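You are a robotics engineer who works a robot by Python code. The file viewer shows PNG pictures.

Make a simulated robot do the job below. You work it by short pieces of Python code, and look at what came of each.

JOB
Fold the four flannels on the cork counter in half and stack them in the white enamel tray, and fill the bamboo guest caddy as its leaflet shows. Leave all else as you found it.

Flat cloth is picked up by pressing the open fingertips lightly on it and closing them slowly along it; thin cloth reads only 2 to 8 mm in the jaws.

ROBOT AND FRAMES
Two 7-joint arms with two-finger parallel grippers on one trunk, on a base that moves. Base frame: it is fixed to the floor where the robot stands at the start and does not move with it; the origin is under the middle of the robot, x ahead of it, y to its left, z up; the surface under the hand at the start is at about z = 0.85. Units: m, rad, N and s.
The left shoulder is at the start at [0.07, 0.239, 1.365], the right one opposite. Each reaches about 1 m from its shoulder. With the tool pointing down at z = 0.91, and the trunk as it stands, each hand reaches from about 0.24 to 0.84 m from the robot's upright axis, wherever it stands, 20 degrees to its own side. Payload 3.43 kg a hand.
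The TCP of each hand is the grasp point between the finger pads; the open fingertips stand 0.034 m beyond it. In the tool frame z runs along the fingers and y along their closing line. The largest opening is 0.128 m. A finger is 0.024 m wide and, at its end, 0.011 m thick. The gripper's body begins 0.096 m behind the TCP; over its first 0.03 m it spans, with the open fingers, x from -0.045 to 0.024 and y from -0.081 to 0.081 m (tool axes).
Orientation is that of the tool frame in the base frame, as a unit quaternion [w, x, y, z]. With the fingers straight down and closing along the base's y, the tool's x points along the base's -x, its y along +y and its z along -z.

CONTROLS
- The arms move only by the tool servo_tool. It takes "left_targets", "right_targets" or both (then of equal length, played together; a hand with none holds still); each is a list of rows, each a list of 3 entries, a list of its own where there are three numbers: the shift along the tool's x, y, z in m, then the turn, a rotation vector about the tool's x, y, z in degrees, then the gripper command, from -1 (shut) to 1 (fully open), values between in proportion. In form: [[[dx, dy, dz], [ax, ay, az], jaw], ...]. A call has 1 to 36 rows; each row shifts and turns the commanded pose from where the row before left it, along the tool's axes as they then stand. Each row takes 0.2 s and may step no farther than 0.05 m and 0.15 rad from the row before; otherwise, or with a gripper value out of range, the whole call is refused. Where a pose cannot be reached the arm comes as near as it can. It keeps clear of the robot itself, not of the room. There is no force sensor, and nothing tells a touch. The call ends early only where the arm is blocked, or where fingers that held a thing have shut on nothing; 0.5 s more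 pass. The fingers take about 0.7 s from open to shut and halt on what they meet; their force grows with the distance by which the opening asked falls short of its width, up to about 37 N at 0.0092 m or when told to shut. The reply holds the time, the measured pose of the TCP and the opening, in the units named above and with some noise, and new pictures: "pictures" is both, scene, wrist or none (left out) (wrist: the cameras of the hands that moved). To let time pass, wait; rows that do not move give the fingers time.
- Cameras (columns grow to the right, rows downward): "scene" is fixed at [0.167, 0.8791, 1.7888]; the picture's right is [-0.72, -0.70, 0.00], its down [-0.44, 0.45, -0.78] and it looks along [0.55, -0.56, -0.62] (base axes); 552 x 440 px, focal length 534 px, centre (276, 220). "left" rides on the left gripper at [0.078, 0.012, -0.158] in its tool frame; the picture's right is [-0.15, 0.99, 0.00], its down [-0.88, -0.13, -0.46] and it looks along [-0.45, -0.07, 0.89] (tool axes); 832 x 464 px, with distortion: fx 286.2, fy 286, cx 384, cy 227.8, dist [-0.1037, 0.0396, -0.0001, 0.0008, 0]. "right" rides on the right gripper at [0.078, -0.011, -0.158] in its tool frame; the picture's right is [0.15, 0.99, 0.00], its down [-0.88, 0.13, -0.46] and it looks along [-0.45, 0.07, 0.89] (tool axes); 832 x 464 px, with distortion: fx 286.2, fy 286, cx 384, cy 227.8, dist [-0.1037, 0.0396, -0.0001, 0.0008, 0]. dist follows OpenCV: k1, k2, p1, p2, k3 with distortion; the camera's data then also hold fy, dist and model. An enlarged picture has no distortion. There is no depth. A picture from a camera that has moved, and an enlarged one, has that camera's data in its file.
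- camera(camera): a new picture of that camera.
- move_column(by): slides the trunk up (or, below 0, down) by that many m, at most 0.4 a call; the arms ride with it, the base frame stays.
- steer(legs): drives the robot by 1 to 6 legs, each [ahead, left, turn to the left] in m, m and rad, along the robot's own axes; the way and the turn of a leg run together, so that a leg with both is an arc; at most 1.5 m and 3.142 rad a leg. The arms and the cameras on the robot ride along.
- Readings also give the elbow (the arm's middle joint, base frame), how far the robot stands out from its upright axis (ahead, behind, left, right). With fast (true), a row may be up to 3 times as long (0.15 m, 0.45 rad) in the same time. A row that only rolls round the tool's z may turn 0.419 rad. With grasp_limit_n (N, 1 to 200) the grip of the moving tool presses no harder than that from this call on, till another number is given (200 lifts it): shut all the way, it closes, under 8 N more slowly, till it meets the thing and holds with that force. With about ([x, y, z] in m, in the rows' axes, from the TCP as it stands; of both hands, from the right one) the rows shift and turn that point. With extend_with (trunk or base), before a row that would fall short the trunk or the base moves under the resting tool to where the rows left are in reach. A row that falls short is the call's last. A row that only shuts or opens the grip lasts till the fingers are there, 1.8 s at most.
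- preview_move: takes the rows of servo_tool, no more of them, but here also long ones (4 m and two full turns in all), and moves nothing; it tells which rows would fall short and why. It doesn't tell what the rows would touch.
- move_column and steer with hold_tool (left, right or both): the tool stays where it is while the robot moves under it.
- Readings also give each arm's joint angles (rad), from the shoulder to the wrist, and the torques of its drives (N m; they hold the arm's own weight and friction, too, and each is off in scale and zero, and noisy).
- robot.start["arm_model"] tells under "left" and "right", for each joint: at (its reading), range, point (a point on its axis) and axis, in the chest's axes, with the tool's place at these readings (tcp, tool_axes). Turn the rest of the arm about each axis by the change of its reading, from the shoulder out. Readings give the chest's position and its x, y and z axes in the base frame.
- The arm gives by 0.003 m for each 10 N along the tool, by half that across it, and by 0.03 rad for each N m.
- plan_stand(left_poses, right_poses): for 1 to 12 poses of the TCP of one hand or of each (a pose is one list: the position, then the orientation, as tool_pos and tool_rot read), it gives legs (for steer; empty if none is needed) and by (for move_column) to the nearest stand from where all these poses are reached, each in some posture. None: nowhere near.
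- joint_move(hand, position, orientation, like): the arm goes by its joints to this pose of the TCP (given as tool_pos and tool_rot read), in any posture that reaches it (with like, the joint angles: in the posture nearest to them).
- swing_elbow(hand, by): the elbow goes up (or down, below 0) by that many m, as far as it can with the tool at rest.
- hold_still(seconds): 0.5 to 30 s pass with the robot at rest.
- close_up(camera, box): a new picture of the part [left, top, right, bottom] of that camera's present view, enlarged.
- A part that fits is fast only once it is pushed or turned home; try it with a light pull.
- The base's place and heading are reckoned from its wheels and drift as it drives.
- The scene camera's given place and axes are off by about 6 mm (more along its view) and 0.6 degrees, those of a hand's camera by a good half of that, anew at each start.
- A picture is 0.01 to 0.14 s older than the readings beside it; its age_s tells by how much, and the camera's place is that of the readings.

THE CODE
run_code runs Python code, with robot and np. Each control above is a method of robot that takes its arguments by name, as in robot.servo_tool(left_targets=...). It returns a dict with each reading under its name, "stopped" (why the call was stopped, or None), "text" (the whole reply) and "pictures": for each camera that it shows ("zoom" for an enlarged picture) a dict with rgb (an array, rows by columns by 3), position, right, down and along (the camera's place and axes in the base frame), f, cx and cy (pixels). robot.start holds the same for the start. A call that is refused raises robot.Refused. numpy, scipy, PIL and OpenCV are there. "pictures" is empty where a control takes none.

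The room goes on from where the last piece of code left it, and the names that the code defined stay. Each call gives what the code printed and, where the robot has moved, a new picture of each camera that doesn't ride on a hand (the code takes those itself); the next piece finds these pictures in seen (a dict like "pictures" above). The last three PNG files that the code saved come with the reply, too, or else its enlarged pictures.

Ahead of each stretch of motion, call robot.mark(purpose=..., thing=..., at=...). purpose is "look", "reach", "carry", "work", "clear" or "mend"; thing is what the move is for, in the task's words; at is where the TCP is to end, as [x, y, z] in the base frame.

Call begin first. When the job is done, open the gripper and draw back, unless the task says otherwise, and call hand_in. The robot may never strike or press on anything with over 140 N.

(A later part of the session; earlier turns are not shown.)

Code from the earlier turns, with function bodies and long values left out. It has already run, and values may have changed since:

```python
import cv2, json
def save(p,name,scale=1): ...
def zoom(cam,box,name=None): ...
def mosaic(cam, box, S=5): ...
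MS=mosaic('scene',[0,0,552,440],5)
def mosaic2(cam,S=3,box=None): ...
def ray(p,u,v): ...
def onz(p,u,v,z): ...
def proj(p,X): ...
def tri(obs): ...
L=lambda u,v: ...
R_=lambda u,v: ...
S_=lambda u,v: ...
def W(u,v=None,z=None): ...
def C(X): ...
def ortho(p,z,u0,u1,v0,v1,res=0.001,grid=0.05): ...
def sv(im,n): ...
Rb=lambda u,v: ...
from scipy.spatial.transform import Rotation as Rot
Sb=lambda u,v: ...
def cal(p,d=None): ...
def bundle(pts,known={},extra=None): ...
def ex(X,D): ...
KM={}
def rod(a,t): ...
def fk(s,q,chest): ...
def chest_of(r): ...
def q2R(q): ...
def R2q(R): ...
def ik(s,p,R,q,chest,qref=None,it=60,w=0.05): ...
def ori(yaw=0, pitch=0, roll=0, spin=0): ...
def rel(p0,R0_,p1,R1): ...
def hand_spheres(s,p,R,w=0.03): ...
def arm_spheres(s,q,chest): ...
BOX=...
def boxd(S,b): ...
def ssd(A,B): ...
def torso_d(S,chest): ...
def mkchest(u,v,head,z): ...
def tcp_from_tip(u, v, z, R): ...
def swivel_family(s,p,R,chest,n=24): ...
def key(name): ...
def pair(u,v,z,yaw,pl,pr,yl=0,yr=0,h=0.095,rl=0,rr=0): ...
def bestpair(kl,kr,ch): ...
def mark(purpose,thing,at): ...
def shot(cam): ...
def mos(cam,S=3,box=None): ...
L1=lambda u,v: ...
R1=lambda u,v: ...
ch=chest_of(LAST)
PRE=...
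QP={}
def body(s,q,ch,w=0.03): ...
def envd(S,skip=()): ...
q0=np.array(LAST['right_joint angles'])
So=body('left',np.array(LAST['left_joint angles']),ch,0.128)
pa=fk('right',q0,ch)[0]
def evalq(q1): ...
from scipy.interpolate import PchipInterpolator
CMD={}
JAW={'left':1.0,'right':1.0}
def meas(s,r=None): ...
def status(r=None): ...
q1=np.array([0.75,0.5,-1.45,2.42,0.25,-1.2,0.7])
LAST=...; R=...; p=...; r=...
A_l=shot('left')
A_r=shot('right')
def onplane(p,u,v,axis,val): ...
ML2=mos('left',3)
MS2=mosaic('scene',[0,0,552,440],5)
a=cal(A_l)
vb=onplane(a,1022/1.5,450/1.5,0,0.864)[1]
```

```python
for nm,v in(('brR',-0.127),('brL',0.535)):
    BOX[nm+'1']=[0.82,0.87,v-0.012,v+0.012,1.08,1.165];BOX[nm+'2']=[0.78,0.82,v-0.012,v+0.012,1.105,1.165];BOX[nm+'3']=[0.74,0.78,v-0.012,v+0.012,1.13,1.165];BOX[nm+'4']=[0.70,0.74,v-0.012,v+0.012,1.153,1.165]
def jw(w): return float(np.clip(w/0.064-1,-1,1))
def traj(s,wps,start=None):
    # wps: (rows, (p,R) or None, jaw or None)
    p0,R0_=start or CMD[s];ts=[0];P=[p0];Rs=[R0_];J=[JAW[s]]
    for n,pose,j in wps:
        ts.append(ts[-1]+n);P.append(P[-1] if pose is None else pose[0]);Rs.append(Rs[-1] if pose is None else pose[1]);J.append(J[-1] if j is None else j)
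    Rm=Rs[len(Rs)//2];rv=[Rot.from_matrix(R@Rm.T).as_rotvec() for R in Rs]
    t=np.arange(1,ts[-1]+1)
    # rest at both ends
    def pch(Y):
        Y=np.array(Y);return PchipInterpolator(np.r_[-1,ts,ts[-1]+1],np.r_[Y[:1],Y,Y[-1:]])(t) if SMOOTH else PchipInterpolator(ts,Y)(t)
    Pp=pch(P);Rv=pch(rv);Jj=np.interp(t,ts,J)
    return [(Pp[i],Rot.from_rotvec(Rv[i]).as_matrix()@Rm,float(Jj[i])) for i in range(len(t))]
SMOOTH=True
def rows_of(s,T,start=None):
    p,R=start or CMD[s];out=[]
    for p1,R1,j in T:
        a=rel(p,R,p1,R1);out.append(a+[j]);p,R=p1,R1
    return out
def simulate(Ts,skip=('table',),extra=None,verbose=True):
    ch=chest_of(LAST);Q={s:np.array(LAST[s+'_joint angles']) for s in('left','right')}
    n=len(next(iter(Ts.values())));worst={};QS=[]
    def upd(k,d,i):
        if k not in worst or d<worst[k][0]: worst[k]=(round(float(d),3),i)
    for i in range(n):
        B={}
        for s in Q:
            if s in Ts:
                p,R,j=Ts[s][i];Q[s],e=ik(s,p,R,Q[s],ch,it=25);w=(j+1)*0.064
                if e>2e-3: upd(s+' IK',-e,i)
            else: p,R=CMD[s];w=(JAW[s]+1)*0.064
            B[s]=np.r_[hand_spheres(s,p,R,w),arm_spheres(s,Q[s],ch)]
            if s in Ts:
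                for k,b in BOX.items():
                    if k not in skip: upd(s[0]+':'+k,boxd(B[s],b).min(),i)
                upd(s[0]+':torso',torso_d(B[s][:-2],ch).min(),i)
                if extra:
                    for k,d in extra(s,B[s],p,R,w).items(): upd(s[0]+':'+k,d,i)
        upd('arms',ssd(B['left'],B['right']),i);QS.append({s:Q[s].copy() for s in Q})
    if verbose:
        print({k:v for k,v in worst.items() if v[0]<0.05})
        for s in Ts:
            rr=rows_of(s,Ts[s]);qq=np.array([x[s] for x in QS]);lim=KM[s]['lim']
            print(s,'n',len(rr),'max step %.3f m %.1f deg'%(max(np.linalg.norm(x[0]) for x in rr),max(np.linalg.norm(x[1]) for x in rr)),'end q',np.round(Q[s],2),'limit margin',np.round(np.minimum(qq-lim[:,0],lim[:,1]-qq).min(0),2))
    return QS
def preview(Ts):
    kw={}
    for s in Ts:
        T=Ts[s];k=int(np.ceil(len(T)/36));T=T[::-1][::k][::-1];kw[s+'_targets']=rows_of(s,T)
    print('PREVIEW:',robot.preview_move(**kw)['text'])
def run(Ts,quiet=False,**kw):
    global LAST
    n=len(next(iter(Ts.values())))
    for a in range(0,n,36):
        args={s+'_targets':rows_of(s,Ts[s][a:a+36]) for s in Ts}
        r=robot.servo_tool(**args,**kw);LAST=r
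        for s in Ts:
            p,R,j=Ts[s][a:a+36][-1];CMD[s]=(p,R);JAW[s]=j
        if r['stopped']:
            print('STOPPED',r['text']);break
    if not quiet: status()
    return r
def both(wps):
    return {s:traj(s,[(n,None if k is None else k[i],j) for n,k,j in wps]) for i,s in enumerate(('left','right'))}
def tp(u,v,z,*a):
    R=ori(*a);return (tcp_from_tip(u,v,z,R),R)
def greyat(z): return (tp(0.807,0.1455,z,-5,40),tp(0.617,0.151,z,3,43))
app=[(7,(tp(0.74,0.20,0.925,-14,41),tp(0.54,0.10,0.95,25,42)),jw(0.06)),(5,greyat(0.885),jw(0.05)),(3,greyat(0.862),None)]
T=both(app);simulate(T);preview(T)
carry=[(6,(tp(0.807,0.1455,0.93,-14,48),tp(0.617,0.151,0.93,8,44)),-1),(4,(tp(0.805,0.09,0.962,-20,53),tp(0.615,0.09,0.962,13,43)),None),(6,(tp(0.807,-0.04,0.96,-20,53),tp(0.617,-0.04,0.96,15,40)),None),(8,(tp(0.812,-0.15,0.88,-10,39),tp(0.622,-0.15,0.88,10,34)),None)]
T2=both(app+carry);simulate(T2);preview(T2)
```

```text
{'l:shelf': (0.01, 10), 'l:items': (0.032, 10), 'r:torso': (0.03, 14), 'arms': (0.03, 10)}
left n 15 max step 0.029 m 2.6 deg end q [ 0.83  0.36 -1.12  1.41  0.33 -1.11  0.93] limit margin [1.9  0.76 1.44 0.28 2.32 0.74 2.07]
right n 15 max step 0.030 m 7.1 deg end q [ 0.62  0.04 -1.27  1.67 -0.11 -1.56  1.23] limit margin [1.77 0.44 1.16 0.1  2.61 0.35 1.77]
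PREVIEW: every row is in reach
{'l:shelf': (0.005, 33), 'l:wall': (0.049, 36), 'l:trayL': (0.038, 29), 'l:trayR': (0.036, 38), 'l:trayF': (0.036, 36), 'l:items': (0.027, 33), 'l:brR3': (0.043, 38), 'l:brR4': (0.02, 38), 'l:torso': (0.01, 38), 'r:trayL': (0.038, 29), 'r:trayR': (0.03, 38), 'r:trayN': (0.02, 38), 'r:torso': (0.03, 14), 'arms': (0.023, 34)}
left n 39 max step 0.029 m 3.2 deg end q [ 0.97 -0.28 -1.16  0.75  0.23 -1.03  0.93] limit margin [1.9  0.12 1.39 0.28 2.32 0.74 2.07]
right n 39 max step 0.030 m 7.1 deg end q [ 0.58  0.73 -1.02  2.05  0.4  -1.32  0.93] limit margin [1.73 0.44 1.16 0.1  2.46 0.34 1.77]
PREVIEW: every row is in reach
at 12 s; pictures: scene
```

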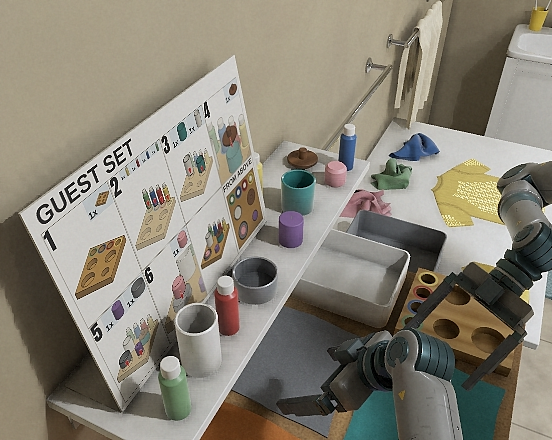

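```python
def greyat(z): return (tp(0.805,0.1455,z,-7,45),tp(0.615,0.151,z,4,47))
app=[(7,(tp(0.73,0.20,0.905,-14,45),tp(0.53,0.10,0.945,25,44)),jw(0.06)),(5,greyat(0.878),jw(0.05)),(2,greyat(0.862),None)]
T=both(app);simulate(T)
def carry_(pl=58,yl=-25,pr=45,yr=15,rl=0,pl2=46,yl2=-16):
    return [(6,(tp(0.805,0.1455,0.925,(yl-7)/2-3,(45+pl)/2+2,rl/2),tp(0.615,0.151,0.925,10,47)),-1),(4,(tp(0.80,0.09,0.958,yl,pl,rl),tp(0.61,0.09,0.958,yr,pr)),None),(6,(tp(0.80,-0.04,0.955,yl,pl,rl),tp(0.61,-0.04,0.955,yr,pr-2)),None),(8,(tp(0.81,-0.15,0.88,yl2,pl2),tp(0.62,-0.15,0.88,14,35)),None)]
for a in[dict(),dict(pl=60,yl=-28,pr=48),dict(pl=60,yl=-25,pr=48,rl=8)]:
    print(a);T2=both(app+carry_(**a));simulate(T2);preview(T2)
```

```text
{'l:shelf': (0.04, 10), 'r:torso': (0.031, 13), 'arms': (0.018, 10)}
left n 14 max step 0.029 m 2.0 deg end q [ 0.78  0.38 -1.11  1.45  0.23 -1.04  0.95] limit margin [1.87 0.78 1.46 0.28 2.32 0.74 2.06]
right n 14 max step 0.032 m 7.0 deg end q [ 0.58  0.05 -1.28  1.69 -0.2  -1.52  1.23] limit margin [1.73 0.45 1.16 0.1  2.61 0.38 1.77]
{}
{'l:shelf': (0.031, 23), 'l:trayL': (0.033, 28), 'l:trayR': (0.038, 37), 'l:trayF': (0.038, 36), 'l:torso': (0.013, 37), 'r:trayL': (0.034, 28), 'r:trayR': (0.028, 37), 'r:trayN': (0.017, 37), 'r:torso': (0.031, 13), 'arms': (0.018, 10)}
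left n 38 max step 0.029 m 3.2 deg end q [ 0.89 -0.2  -1.16  0.92  0.12 -0.96  0.92] limit margin [1.87 0.21 1.4  0.28 2.32 0.74 2.06]
right n 38 max step 0.032 m 7.0 deg end q [ 0.58  0.76 -1.04  2.05  0.42 -1.25  0.88] limit margin [1.73 0.45 1.16 0.1  2.44 0.38 1.77]
PREVIEW: every row is in reach
{'pl': 60, 'yl': -28, 'pr': 48}
{'l:shelf': (0.035, 23), 'l:trayL': (0.032, 33), 'l:trayR': (0.038, 37), 'l:trayF': (0.038, 36), 'l:torso': (0.012, 37), 'r:trayL': (0.034, 28), 'r:trayR': (0.028, 37), 'r:trayN': (0.017, 37), 'r:torso': (0.031, 13), 'arms': (0.018, 10)}
left n 38 max step 0.029 m 3.6 deg end q [ 0.89 -0.2  -1.15  0.92  0.11 -0.96  0.91] limit margin [1.87 0.2  1.4  0.28 2.32 0.74 2.06]
right n 38 max step 0.032 m 7.0 deg end q [ 0.61  0.77 -1.08  2.05  0.42 -1.24  0.91] limit margin [1.73 0.45 1.16 0.1  2.44 0.38 1.77]
PREVIEW: every row is in reach
{'pl': 60, 'yl': -25, 'pr': 48, 'rl': 8}
{'l:shelf': (0.034, 22), 'l:trayL': (0.032, 33), 'l:trayR': (0.038, 37), 'l:trayF': (0.038, 36), 'l:torso': (0.012, 37), 'r:trayL': (0.034, 28), 'r:trayR': (0.028, 37), 'r:trayN': (0.017, 37), 'r:torso': (0.031, 13), 'arms': (0.018, 10)}
left n 38 max step 0.029 m 3.4 deg end q [ 0.89 -0.2  -1.16  0.92  0.12 -0.96  0.91] limit margin [1.87 0.2  1.41 0.28 2.32 0.74 2.06]
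right n 38 max step 0.032 m 7.0 deg end q [ 0.61  0.77 -1.08  2.05  0.42 -1.24  0.91] limit margin [1.73 0.45 1.16 0.1  2.44 0.38 1.77]
PREVIEW: every row is in reach
at 12 s; pictures: scene
```

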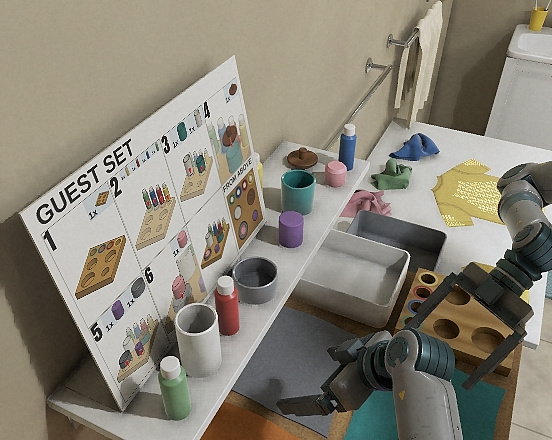

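```python
def greyat(z): return (tp(0.805,0.1455,z,-7,44),tp(0.615,0.151,z,4,48))
app=[(7,(tp(0.73,0.20,0.905,-14,45),tp(0.53,0.10,0.945,25,44)),jw(0.06)),(5,greyat(0.878),jw(0.05)),(3,greyat(0.862),None)]
T=both(app);simulate(T)
mark('reach','grey flannel',greyat(0.862)[0][0]);run(T)
def look(cams=('left','right'),sc=1.5):
    out={}
    for c in cams:
        out[c]=shot(c);save(out[c],c[0]+'.png',sc)
    return out
A=look();print(LAST['left_joint torques'],LAST['right_joint torques'])
```

```text
{'l:shelf': (0.036, 10), 'r:torso': (0.031, 11), 'arms': (0.023, 10)}
left n 15 max step 0.029 m 2.0 deg end q [ 0.79  0.38 -1.11  1.45  0.26 -1.05  0.94] limit margin [1.87 0.78 1.45 0.28 2.33 0.74 2.07]
right n 15 max step 0.032 m 7.0 deg end q [ 0.57  0.06 -1.29  1.69 -0.22 -1.52  1.24] limit margin [1.73 0.46 1.16 0.1  2.61 0.39 1.77]
t 15.5 stopped None chest z 1.3645
left [0.7814 0.1484 0.8946] err mm [-0.2  0.  -0.2] deg [0.1 0.3 0.2] w 0.049 q [0.785, 0.379, -1.108, 1.464, 0.251, -1.068, 0.939] elb [0.39 0.42 1.09]
right [0.5902 0.1495 0.8932] err mm [ 0.4  0.3 -0.5] deg [ 0.  -0.2 -0.1] w 0.049 q [0.571, 0.059, -1.293, 1.705, -0.23, -1.524, 1.243] elb [ 0.33 -0.19  1.01]
[24.21, 1.23, 11.03, 6.61, -0.57, 0.53, 0.01] [24.34, -7.99, 3.21, 6.55, -0.51, 0.08, -0.32]
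at 16 s; pictures: scene, l.png, r.png
```

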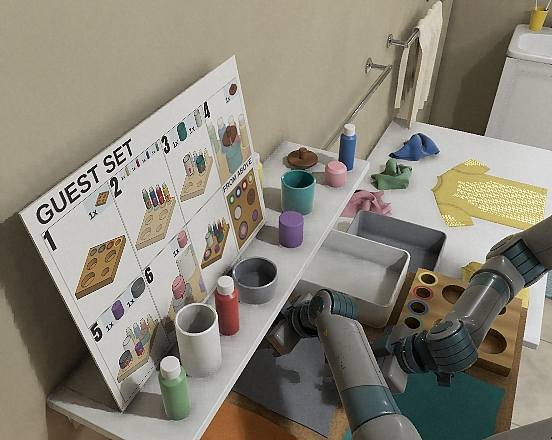

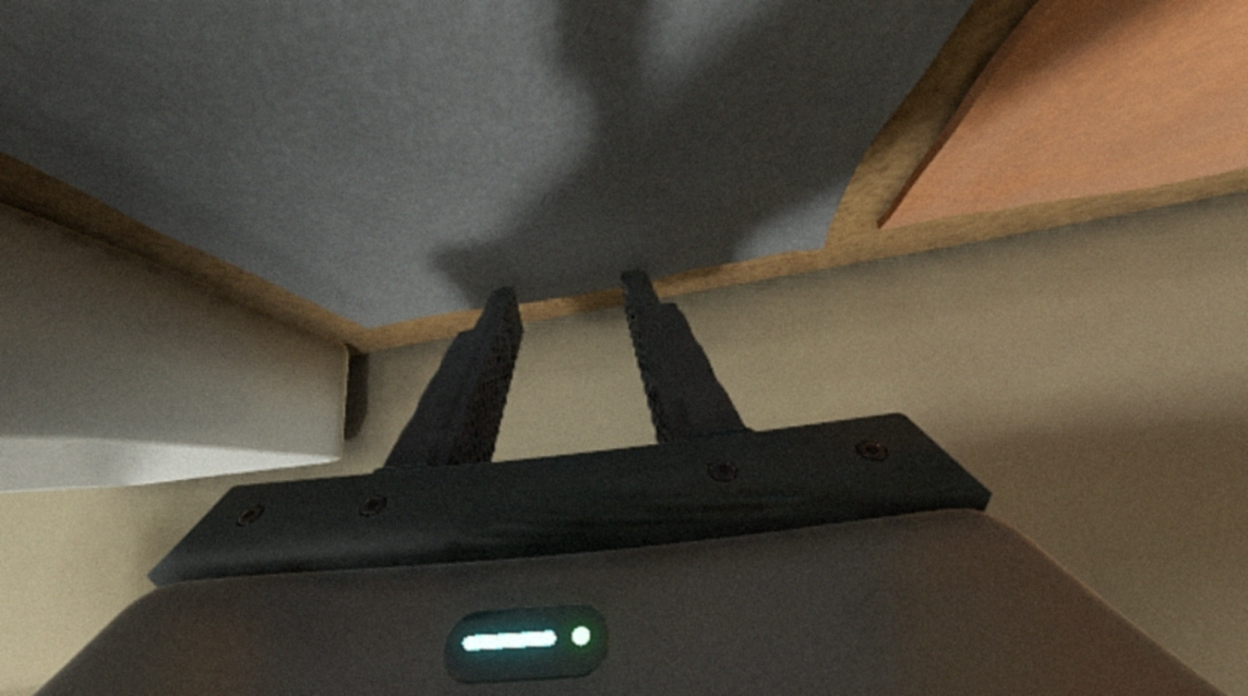

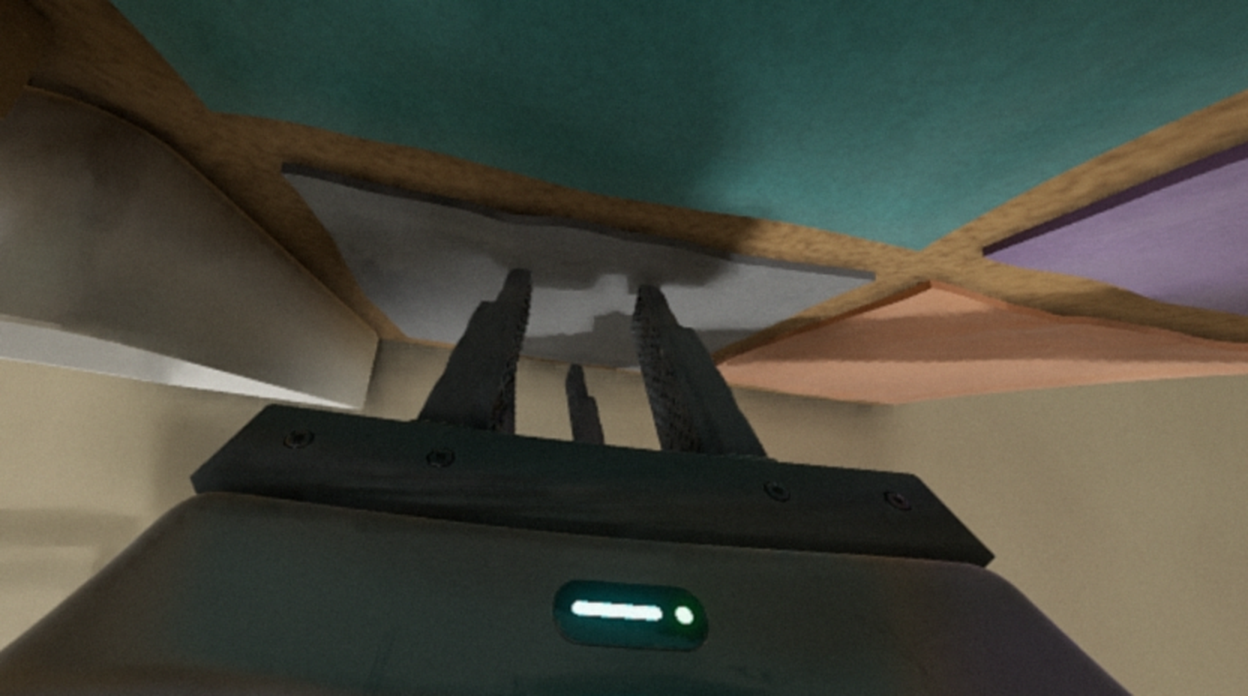

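```python
a=cal(A['left']);b=cal(A['right'])
zs=[zoom('right',[160,70,340,170]),zoom('right',[500,130,680,230]),zoom('right',[300,130,480,230]),zoom('left',[290,140,470,240])]
for z_,c in zip(zs,['right']*3+['left']): z_['cam']=c
ims=[np.clip(z_['rgb']*1.6,0,255).astype('uint8').copy() for z_ in zs]
for z_,im in zip(zs,ims):
    c=cal(z_);s=z_['cam'];p,R=meas(s);w=LAST[s+'_width']
    for sg in(-1,1):
        for x in(-0.012,0.012):
            for y in(w/2,w/2+0.011):
                q=proj(c,p+R@[x,sg*y,0.034])[0];cv2.circle(im,(int(q[0]),int(q[1])),2,(255,0,0),-1)
    for uv in[(0.565,0.029),(0.569,0.277),(0.5643,0.303)]:
        for z in(0.85,0.855,0.86):
            q=proj(c,W(*uv,z))[0];cv2.circle(im,(int(q[0]),int(q[1])),2,(0,255,0),-1)
sv(np.vstack([np.hstack(ims[:2]),np.hstack(ims[2:])]),'a.png')
```

```text
at 16 s; pictures: a.png
```

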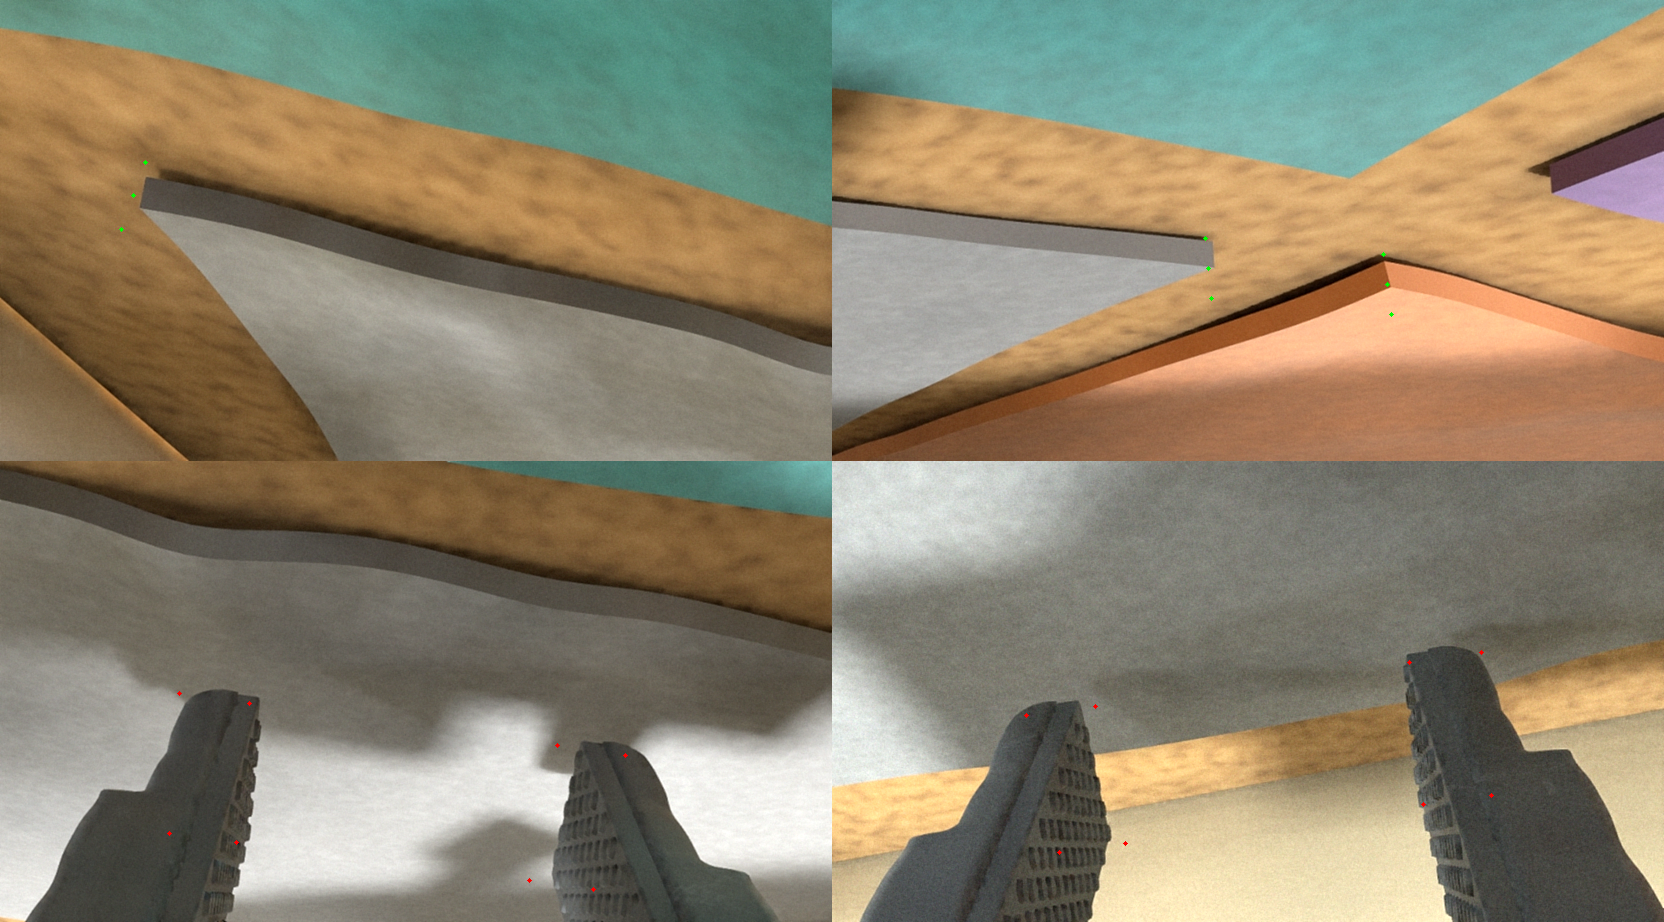

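```python
mark('reach','grey flannel',greyat(0.852)[0][0])
run(both([(3,greyat(0.852),None)]));print(LAST['left_joint torques'],LAST['right_joint torques'])
def zz(boxes,gain=1.5):
    ims=[np.clip(zoom(c,b)['rgb']*gain,0,255).astype('uint8') for c,b in boxes]
    sv(np.vstack(ims) if len(ims)<3 else np.vstack([np.hstack(ims[:2]),np.hstack(ims[2:4])]),'z.png')
zz([('left',[260,130,500,264]),('right',[270,120,510,254])])
```

```text
t 16.5 stopped None chest z 1.3646
left [0.7819 0.1484 0.886 ] err mm [0.3 0.  1.2] deg [0.1 0.2 0.2] w 0.049 q [0.775, 0.372, -1.108, 1.442, 0.241, -1.047, 0.939] elb [0.39 0.41 1.08]
right [0.5897 0.1487 0.885 ] err mm [-0.1 -0.6  1.3] deg [ 0.1 -0.3 -0.2] w 0.049 q [0.562, 0.061, -1.297, 1.688, -0.243, -1.504, 1.25] elb [ 0.33 -0.19  1.01]
[22.09, 0.41, 10.37, 5.87, -0.44, 0.25, 0.14] [22.56, -7.88, 1.92, 6.15, -0.2, 0.16, -0.33]
at 17 s; pictures: scene, z.png
```

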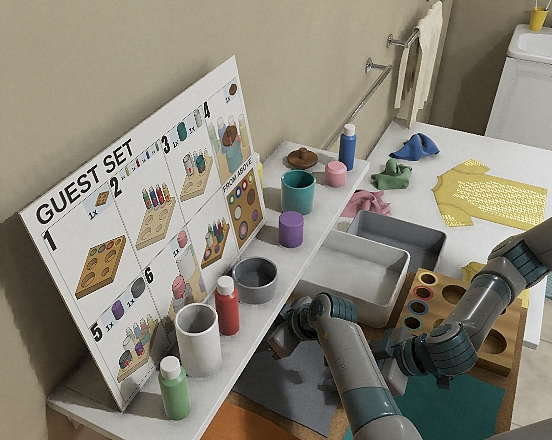

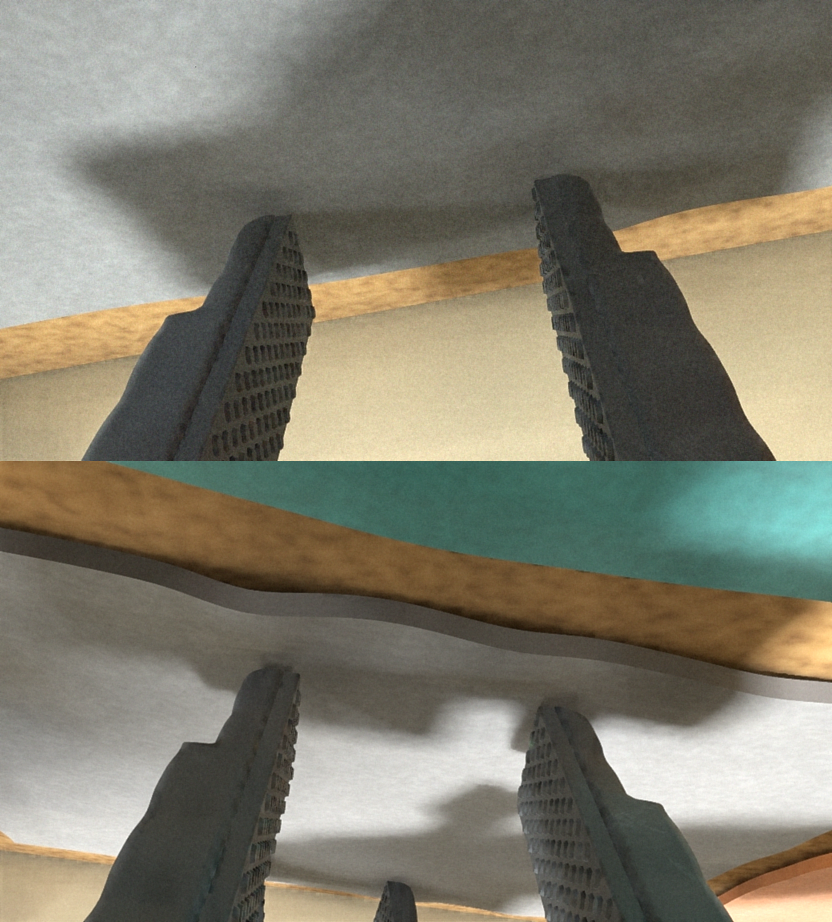

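```python
mark('work','grey flannel',greyat(0.852)[0][0])
run(both([(7,None,jw(0.016)),(1,None,-1),(2,None,None)]));print(LAST['left_joint torques'],LAST['right_joint torques'])
zz([('left',[200,90,560,290]),('right',[200,80,580,290])])
```

```text
t 24.3 stopped None chest z 1.3645
left [0.7815 0.1487 0.8856] err mm [-0.1  0.3  0.8] deg [-0.1 -0.2  0.1] w 0.0086 q [0.771, 0.374, -1.107, 1.445, 0.232, -1.04, 0.944] elb [0.38 0.41 1.08]
right [0.5897 0.1498 0.8853] err mm [-0.1  0.6  1.6] deg [ 0.4 -0.4  0.1] w 0.004 q [0.56, 0.063, -1.295, 1.689, -0.244, -1.496, 1.251] elb [ 0.33 -0.19  1.01]
[21.47, 1.15, 9.5, 5.2, -0.46, 0.04, -0.03] [20.74, -5.34, 2.23, 5.56, 0.3, -0.45, -0.48]
at 24 s; pictures: scene, z.png
```

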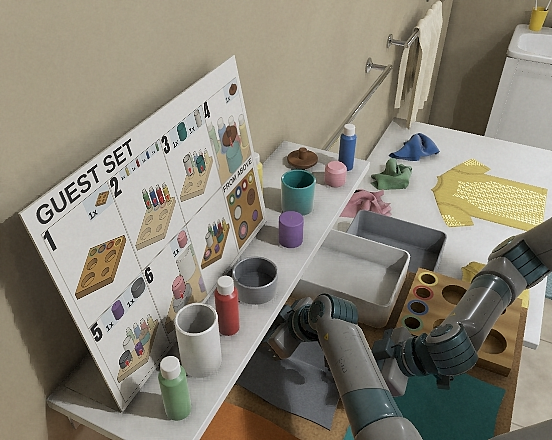

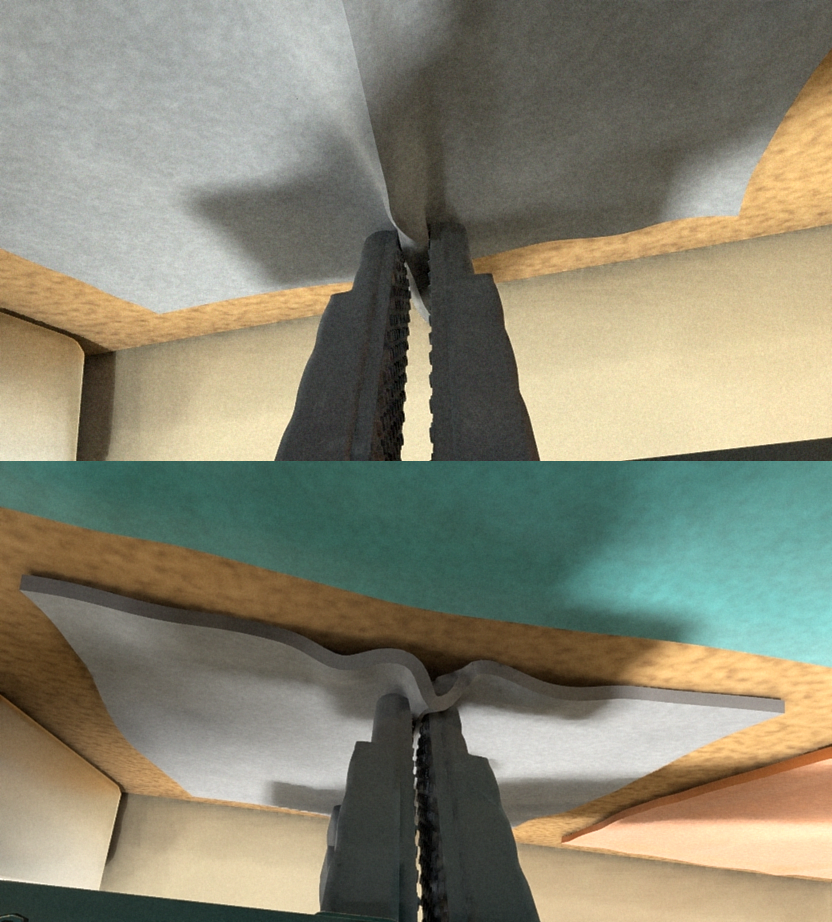

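```python
up=[(3,(tp(0.805,0.1455,0.885,-11,47),tp(0.615,0.151,0.885,6,48)),-1),(5,(tp(0.797,0.1455,0.965,-24,59),tp(0.607,0.151,0.965,13,47)),None)]
T=both(up);simulate(T)
mark('work','grey flannel',up[-1][1][0][0]);run(T);A=look()
```

```text
{'l:shelf': (0.035, 5), 'r:torso': (0.031, 0), 'arms': (0.029, 1)}
left n 8 max step 0.020 m 4.7 deg end q [ 0.8   0.59 -1.1   1.7   0.29 -0.78  0.8 ] limit margin [1.93 0.78 1.46 0.81 2.57 0.98 2.07]
right n 8 max step 0.021 m 1.9 deg end q [ 0.68  0.1  -1.22  1.95 -0.03 -1.66  1.06] limit margin [1.72 0.46 1.28 0.56 2.64 0.35 1.77]
t 26.4 stopped None chest z 1.3647
left [0.77   0.1581 0.9932] err mm [-0.4  0.7  0.4] deg [ 0.   0.2 -0.1] w 0.0086 q [0.799, 0.592, -1.105, 1.721, 0.29, -0.789, 0.801] elb [0.37 0.5  1.12]
right [0.5832 0.1453 0.9965] err mm [ 0.4 -0.1 -0.5] deg [-0.1 -0.1 -0.1] w 0.0036 q [0.675, 0.101, -1.222, 1.965, -0.04, -1.67, 1.054] elb [ 0.37 -0.21  1.04]
at 28 s; pictures: scene, l.png, r.png
```

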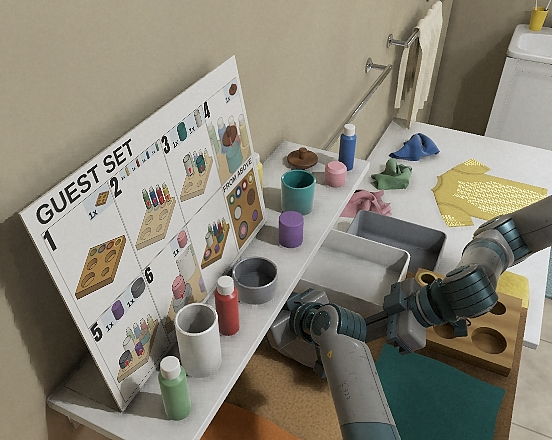

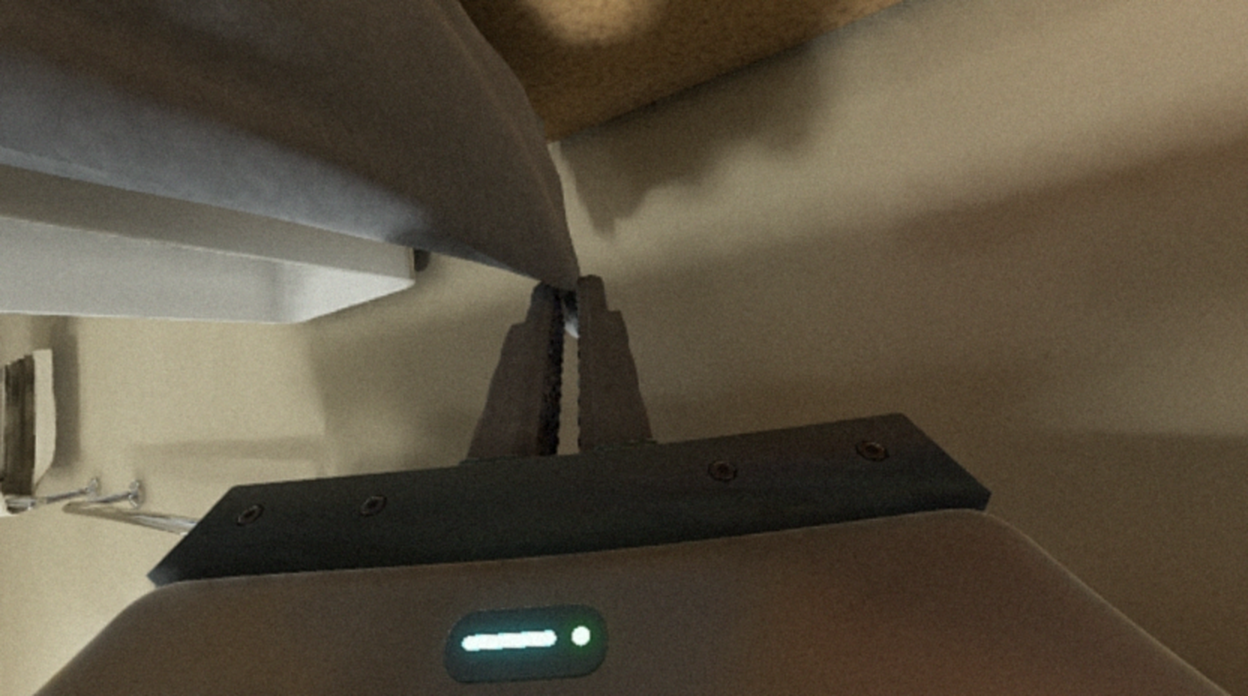

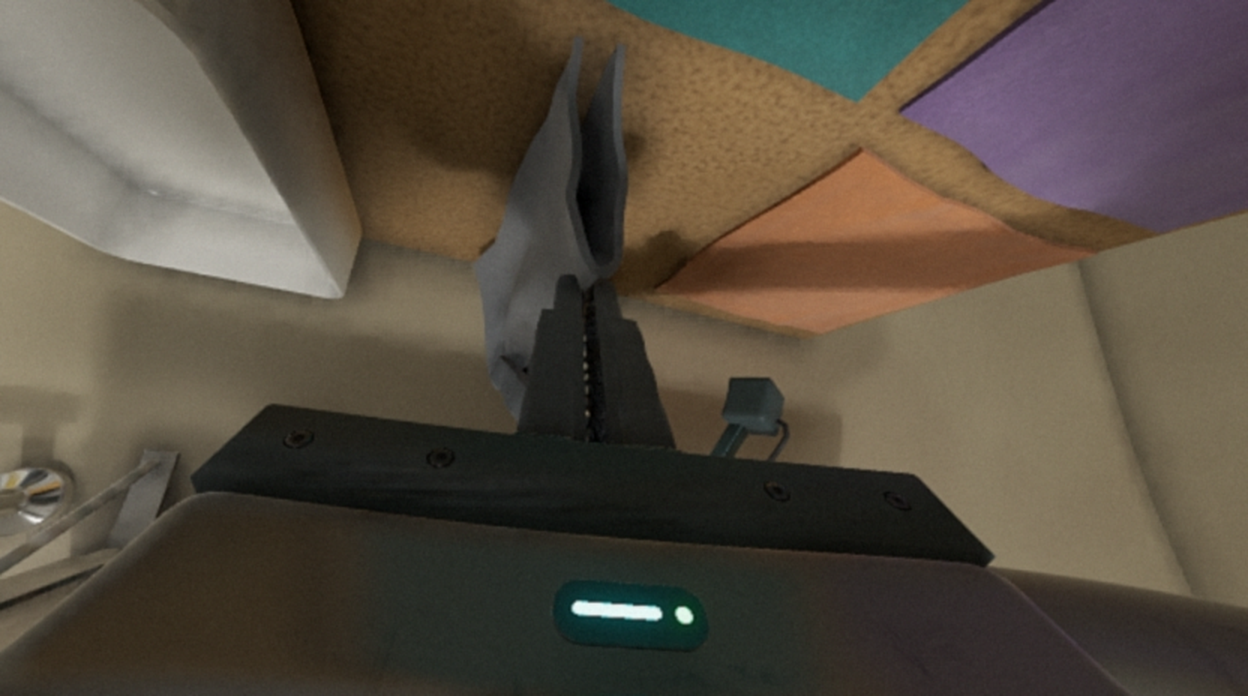

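```python
def lay(zf):
    return [(4,(tp(0.80,-0.10,0.945,-23,56),tp(0.61,-0.10,0.945,14,41)),None),(4,(tp(0.807,-0.138,(0.945+zf)/2,-19,50),tp(0.617,-0.138,(0.945+zf)/2,12,37)),None),(4,(tp(0.81,-0.158,zf,-14,45),tp(0.62,-0.158,zf,10,35)),None)]
cr=[(7,(tp(0.798,-0.01,0.96,-25,59),tp(0.608,-0.01,0.96,15,45)),None)]+lay(0.872)
T=both(cr);simulate(T);preview(T)
mark('carry','grey flannel',cr[-1][1][0][0]);run(T);A=look()
```

```text
{'l:shelf': (0.03, 12), 'l:trayL': (0.036, 7), 'l:trayR': (0.029, 18), 'l:trayN': (0.048, 18), 'l:trayF': (0.038, 18), 'l:torso': (0.007, 18), 'r:trayL': (0.037, 7), 'r:trayR': (0.022, 18), 'r:trayN': (0.013, 18), 'r:torso': (0.048, 0), 'arms': (0.017, 18)}
left n 19 max step 0.029 m 2.3 deg end q [ 0.89 -0.25 -1.15  0.84  0.1  -0.95  0.94] limit margin [1.95 0.15 1.4  0.8  2.58 1.03 2.07]
right n 19 max step 0.031 m 1.2 deg end q [ 0.55  0.75 -1.02  2.05  0.37 -1.28  0.93] limit margin [1.7  0.51 1.35 0.29 2.48 0.35 1.95]
PREVIEW: every row is in reach
t 34.0 stopped None chest z 1.3653
left [ 0.7866 -0.1526  0.9041] err mm [-0.1 -0.4 -0.4] deg [ 0.1 -0.  -0.2] w 0.0086 q [0.89, -0.237, -1.161, 0.862, 0.098, -0.965, 0.944] elb [0.42 0.16 1.12]
right [ 0.6011 -0.1615  0.9066] err mm [ 0.3 -0.1 -0.1] deg [0.1 0.1 0.2] w 0.0036 q [0.555, 0.754, -1.025, 2.058, 0.37, -1.281, 0.937] elb [ 0.28 -0.47  1.09]
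at 34 s; pictures: scene, l.png, r.png
```

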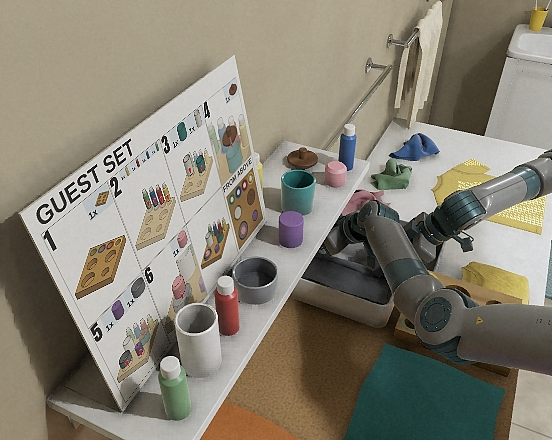

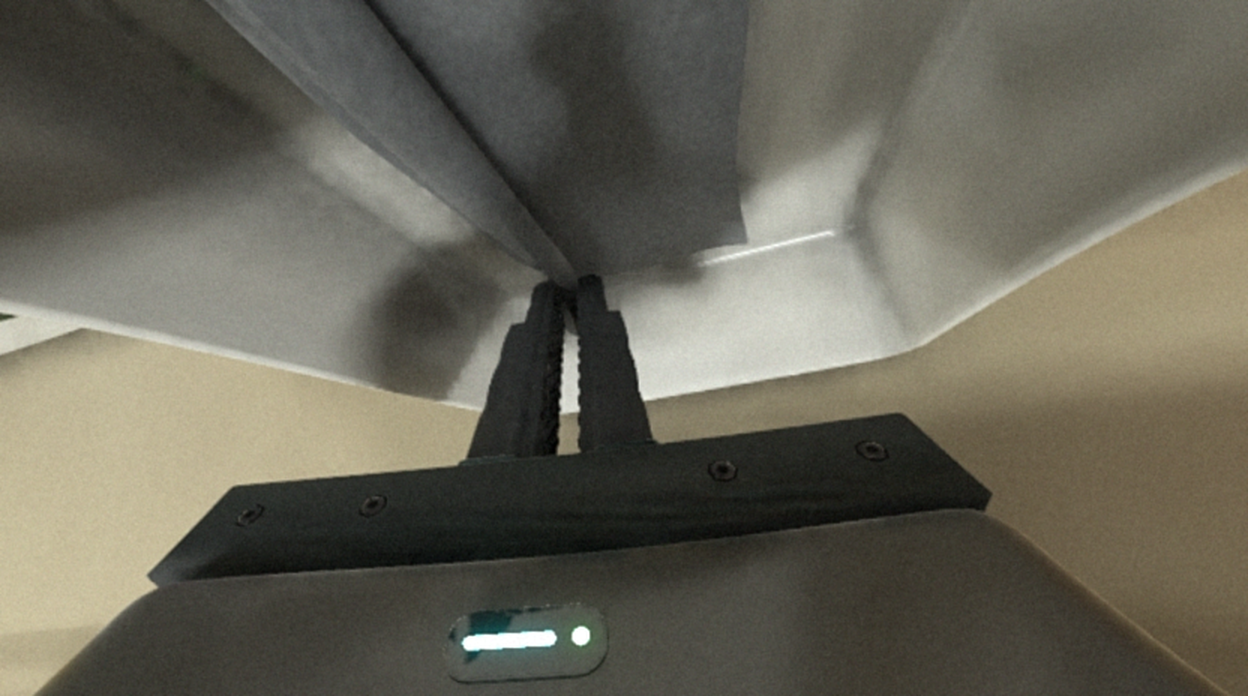

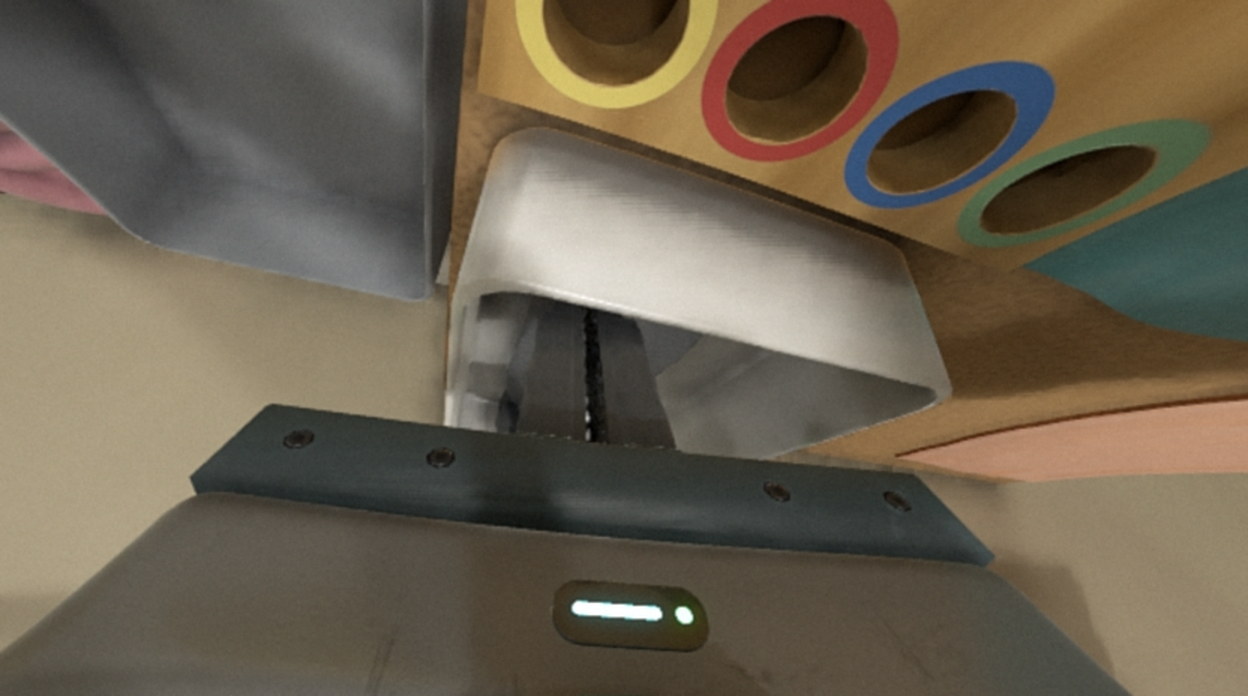

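```python
MR3=mos('right',3)
a=cal(A['left'])
for uv in[(746,243),(738,150),(746,0),(835,232),(690,262)]: print(C(onz(a,uv[0]/1.5,uv[1]/1.5,0.862)))
zz([('left',[120,0,540,234]),('scene',[290,225,420,329])],1.6)if False else None
z_=zoom('left',[120,0,560,245]);sv(np.clip(z_['rgb']*1.6,0,255).astype('uint8'),'a.png');z_=zoom('scene',[290,225,420,329]);sv(np.clip(z_['rgb']*1.6,0,255).astype('uint8'),'b.png')
```

```text
[ 0.8257 -0.0748  0.862 ]
[ 0.7571 -0.0783  0.862 ]
[ 0.7057 -0.0762  0.862 ]
[ 0.8367 -0.0327  0.862 ]
[ 0.8314 -0.1022  0.862 ]
at 34 s; pictures: a.png, b.png
```

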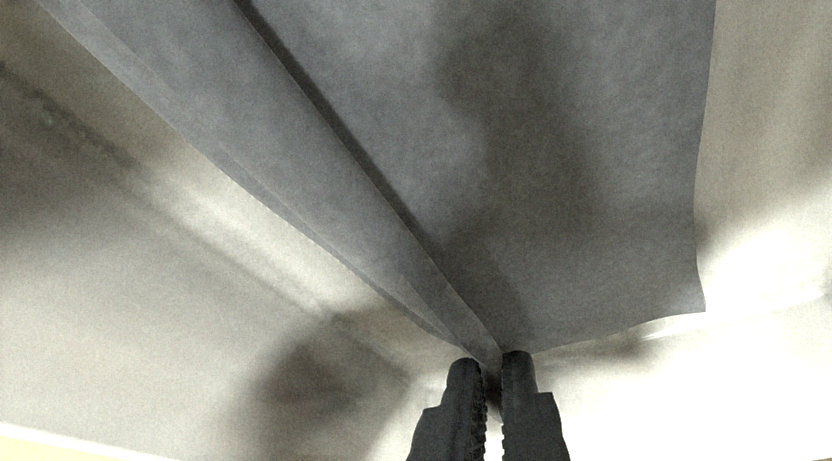

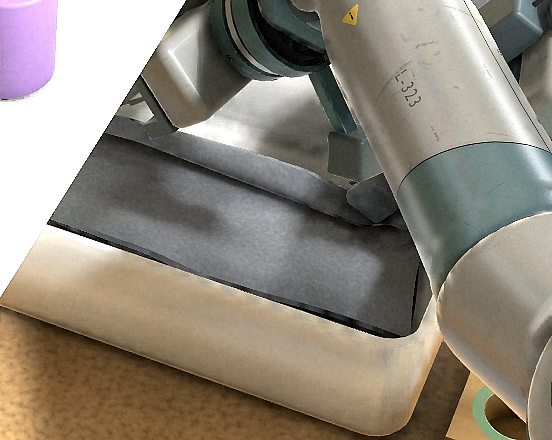

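```python
def trp(v,z,u=0.705):
    # both hands over the tray; tilt follows height
    f=np.clip((z-0.872)/(0.98-0.872),0,1.1);uu=u+0.010-0.014*f
    return (tp(uu+0.095,v,z,-14-14*f,45+18*f),tp(uu-0.095,v,z,10+5*f,35+13*f))
re=[(5,trp(-0.095,0.945),None),(4,trp(-0.038,0.982),None),(2,None,None),(2,trp(-0.052,0.964),None),(4,trp(-0.11,0.917),None),(5,trp(-0.162,0.874),None)]
T=both(re);simulate(T);preview(T)
```

```text
{'l:shelf': (0.036, 3), 'l:trayL': (0.035, 16), 'l:trayR': (0.025, 21), 'l:trayN': (0.048, 0), 'l:trayF': (0.039, 21), 'l:torso': (0.008, 21), 'r:trayL': (0.047, 13), 'r:trayR': (0.018, 21), 'r:trayN': (0.013, 21), 'arms': (0.018, 21)}
left n 22 max step 0.026 m 4.0 deg end q [ 0.9  -0.24 -1.16  0.85  0.1  -0.95  0.95] limit margin [1.98 0.16 1.39 0.81 2.76 1.02 2.06]
right n 22 max step 0.025 m 2.5 deg end q [ 0.56  0.76 -1.02  2.05  0.37 -1.28  0.94] limit margin [1.71 0.96 1.49 0.24 2.49 0.49 2.02]
PREVIEW: every row is in reach
at 34 s; pictures: scene
```

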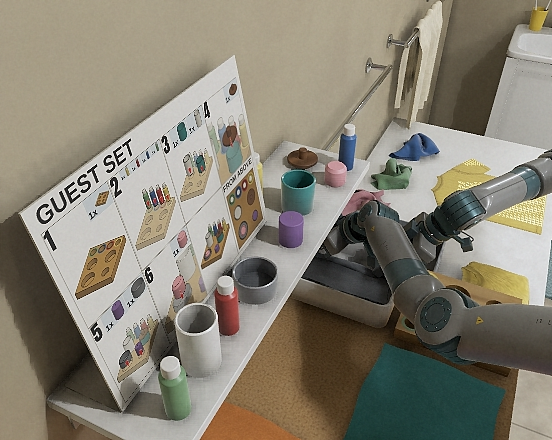

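```python
mark('mend','grey flannel',re[-1][1][0][0]);run(T)
def traylook():
    z_=zoom('left',[120,0,600,267]);z_['cam']='left';sv(np.clip(z_['rgb']*1.6,0,255).astype('uint8'),'a.png');z2=zoom('scene',[290,225,420,329]);z2['cam']='scene';sv(np.clip(z2['rgb']*1.6,0,255).astype('uint8'),'b.png');return cal(z_),cal(z2)
za,zb=traylook()
```

```text
t 39.0 stopped None chest z 1.365
left [ 0.7866 -0.1556  0.9058] err mm [ 0.3  0.5 -0.6] deg [0.3 0.2 0.1] w 0.0086 q [0.885, -0.248, -1.14, 0.857, 0.084, -0.967, 0.932] elb [0.41 0.15 1.12]
right [ 0.6006 -0.1653  0.9085] err mm [ 0.1  0.2 -0.2] deg [-0.  -0.2  0.1] w 0.0036 q [0.546, 0.761, -1.014, 2.066, 0.365, -1.279, 0.935] elb [ 0.28 -0.47  1.09]
at 39 s; pictures: scene, a.png, b.png
```

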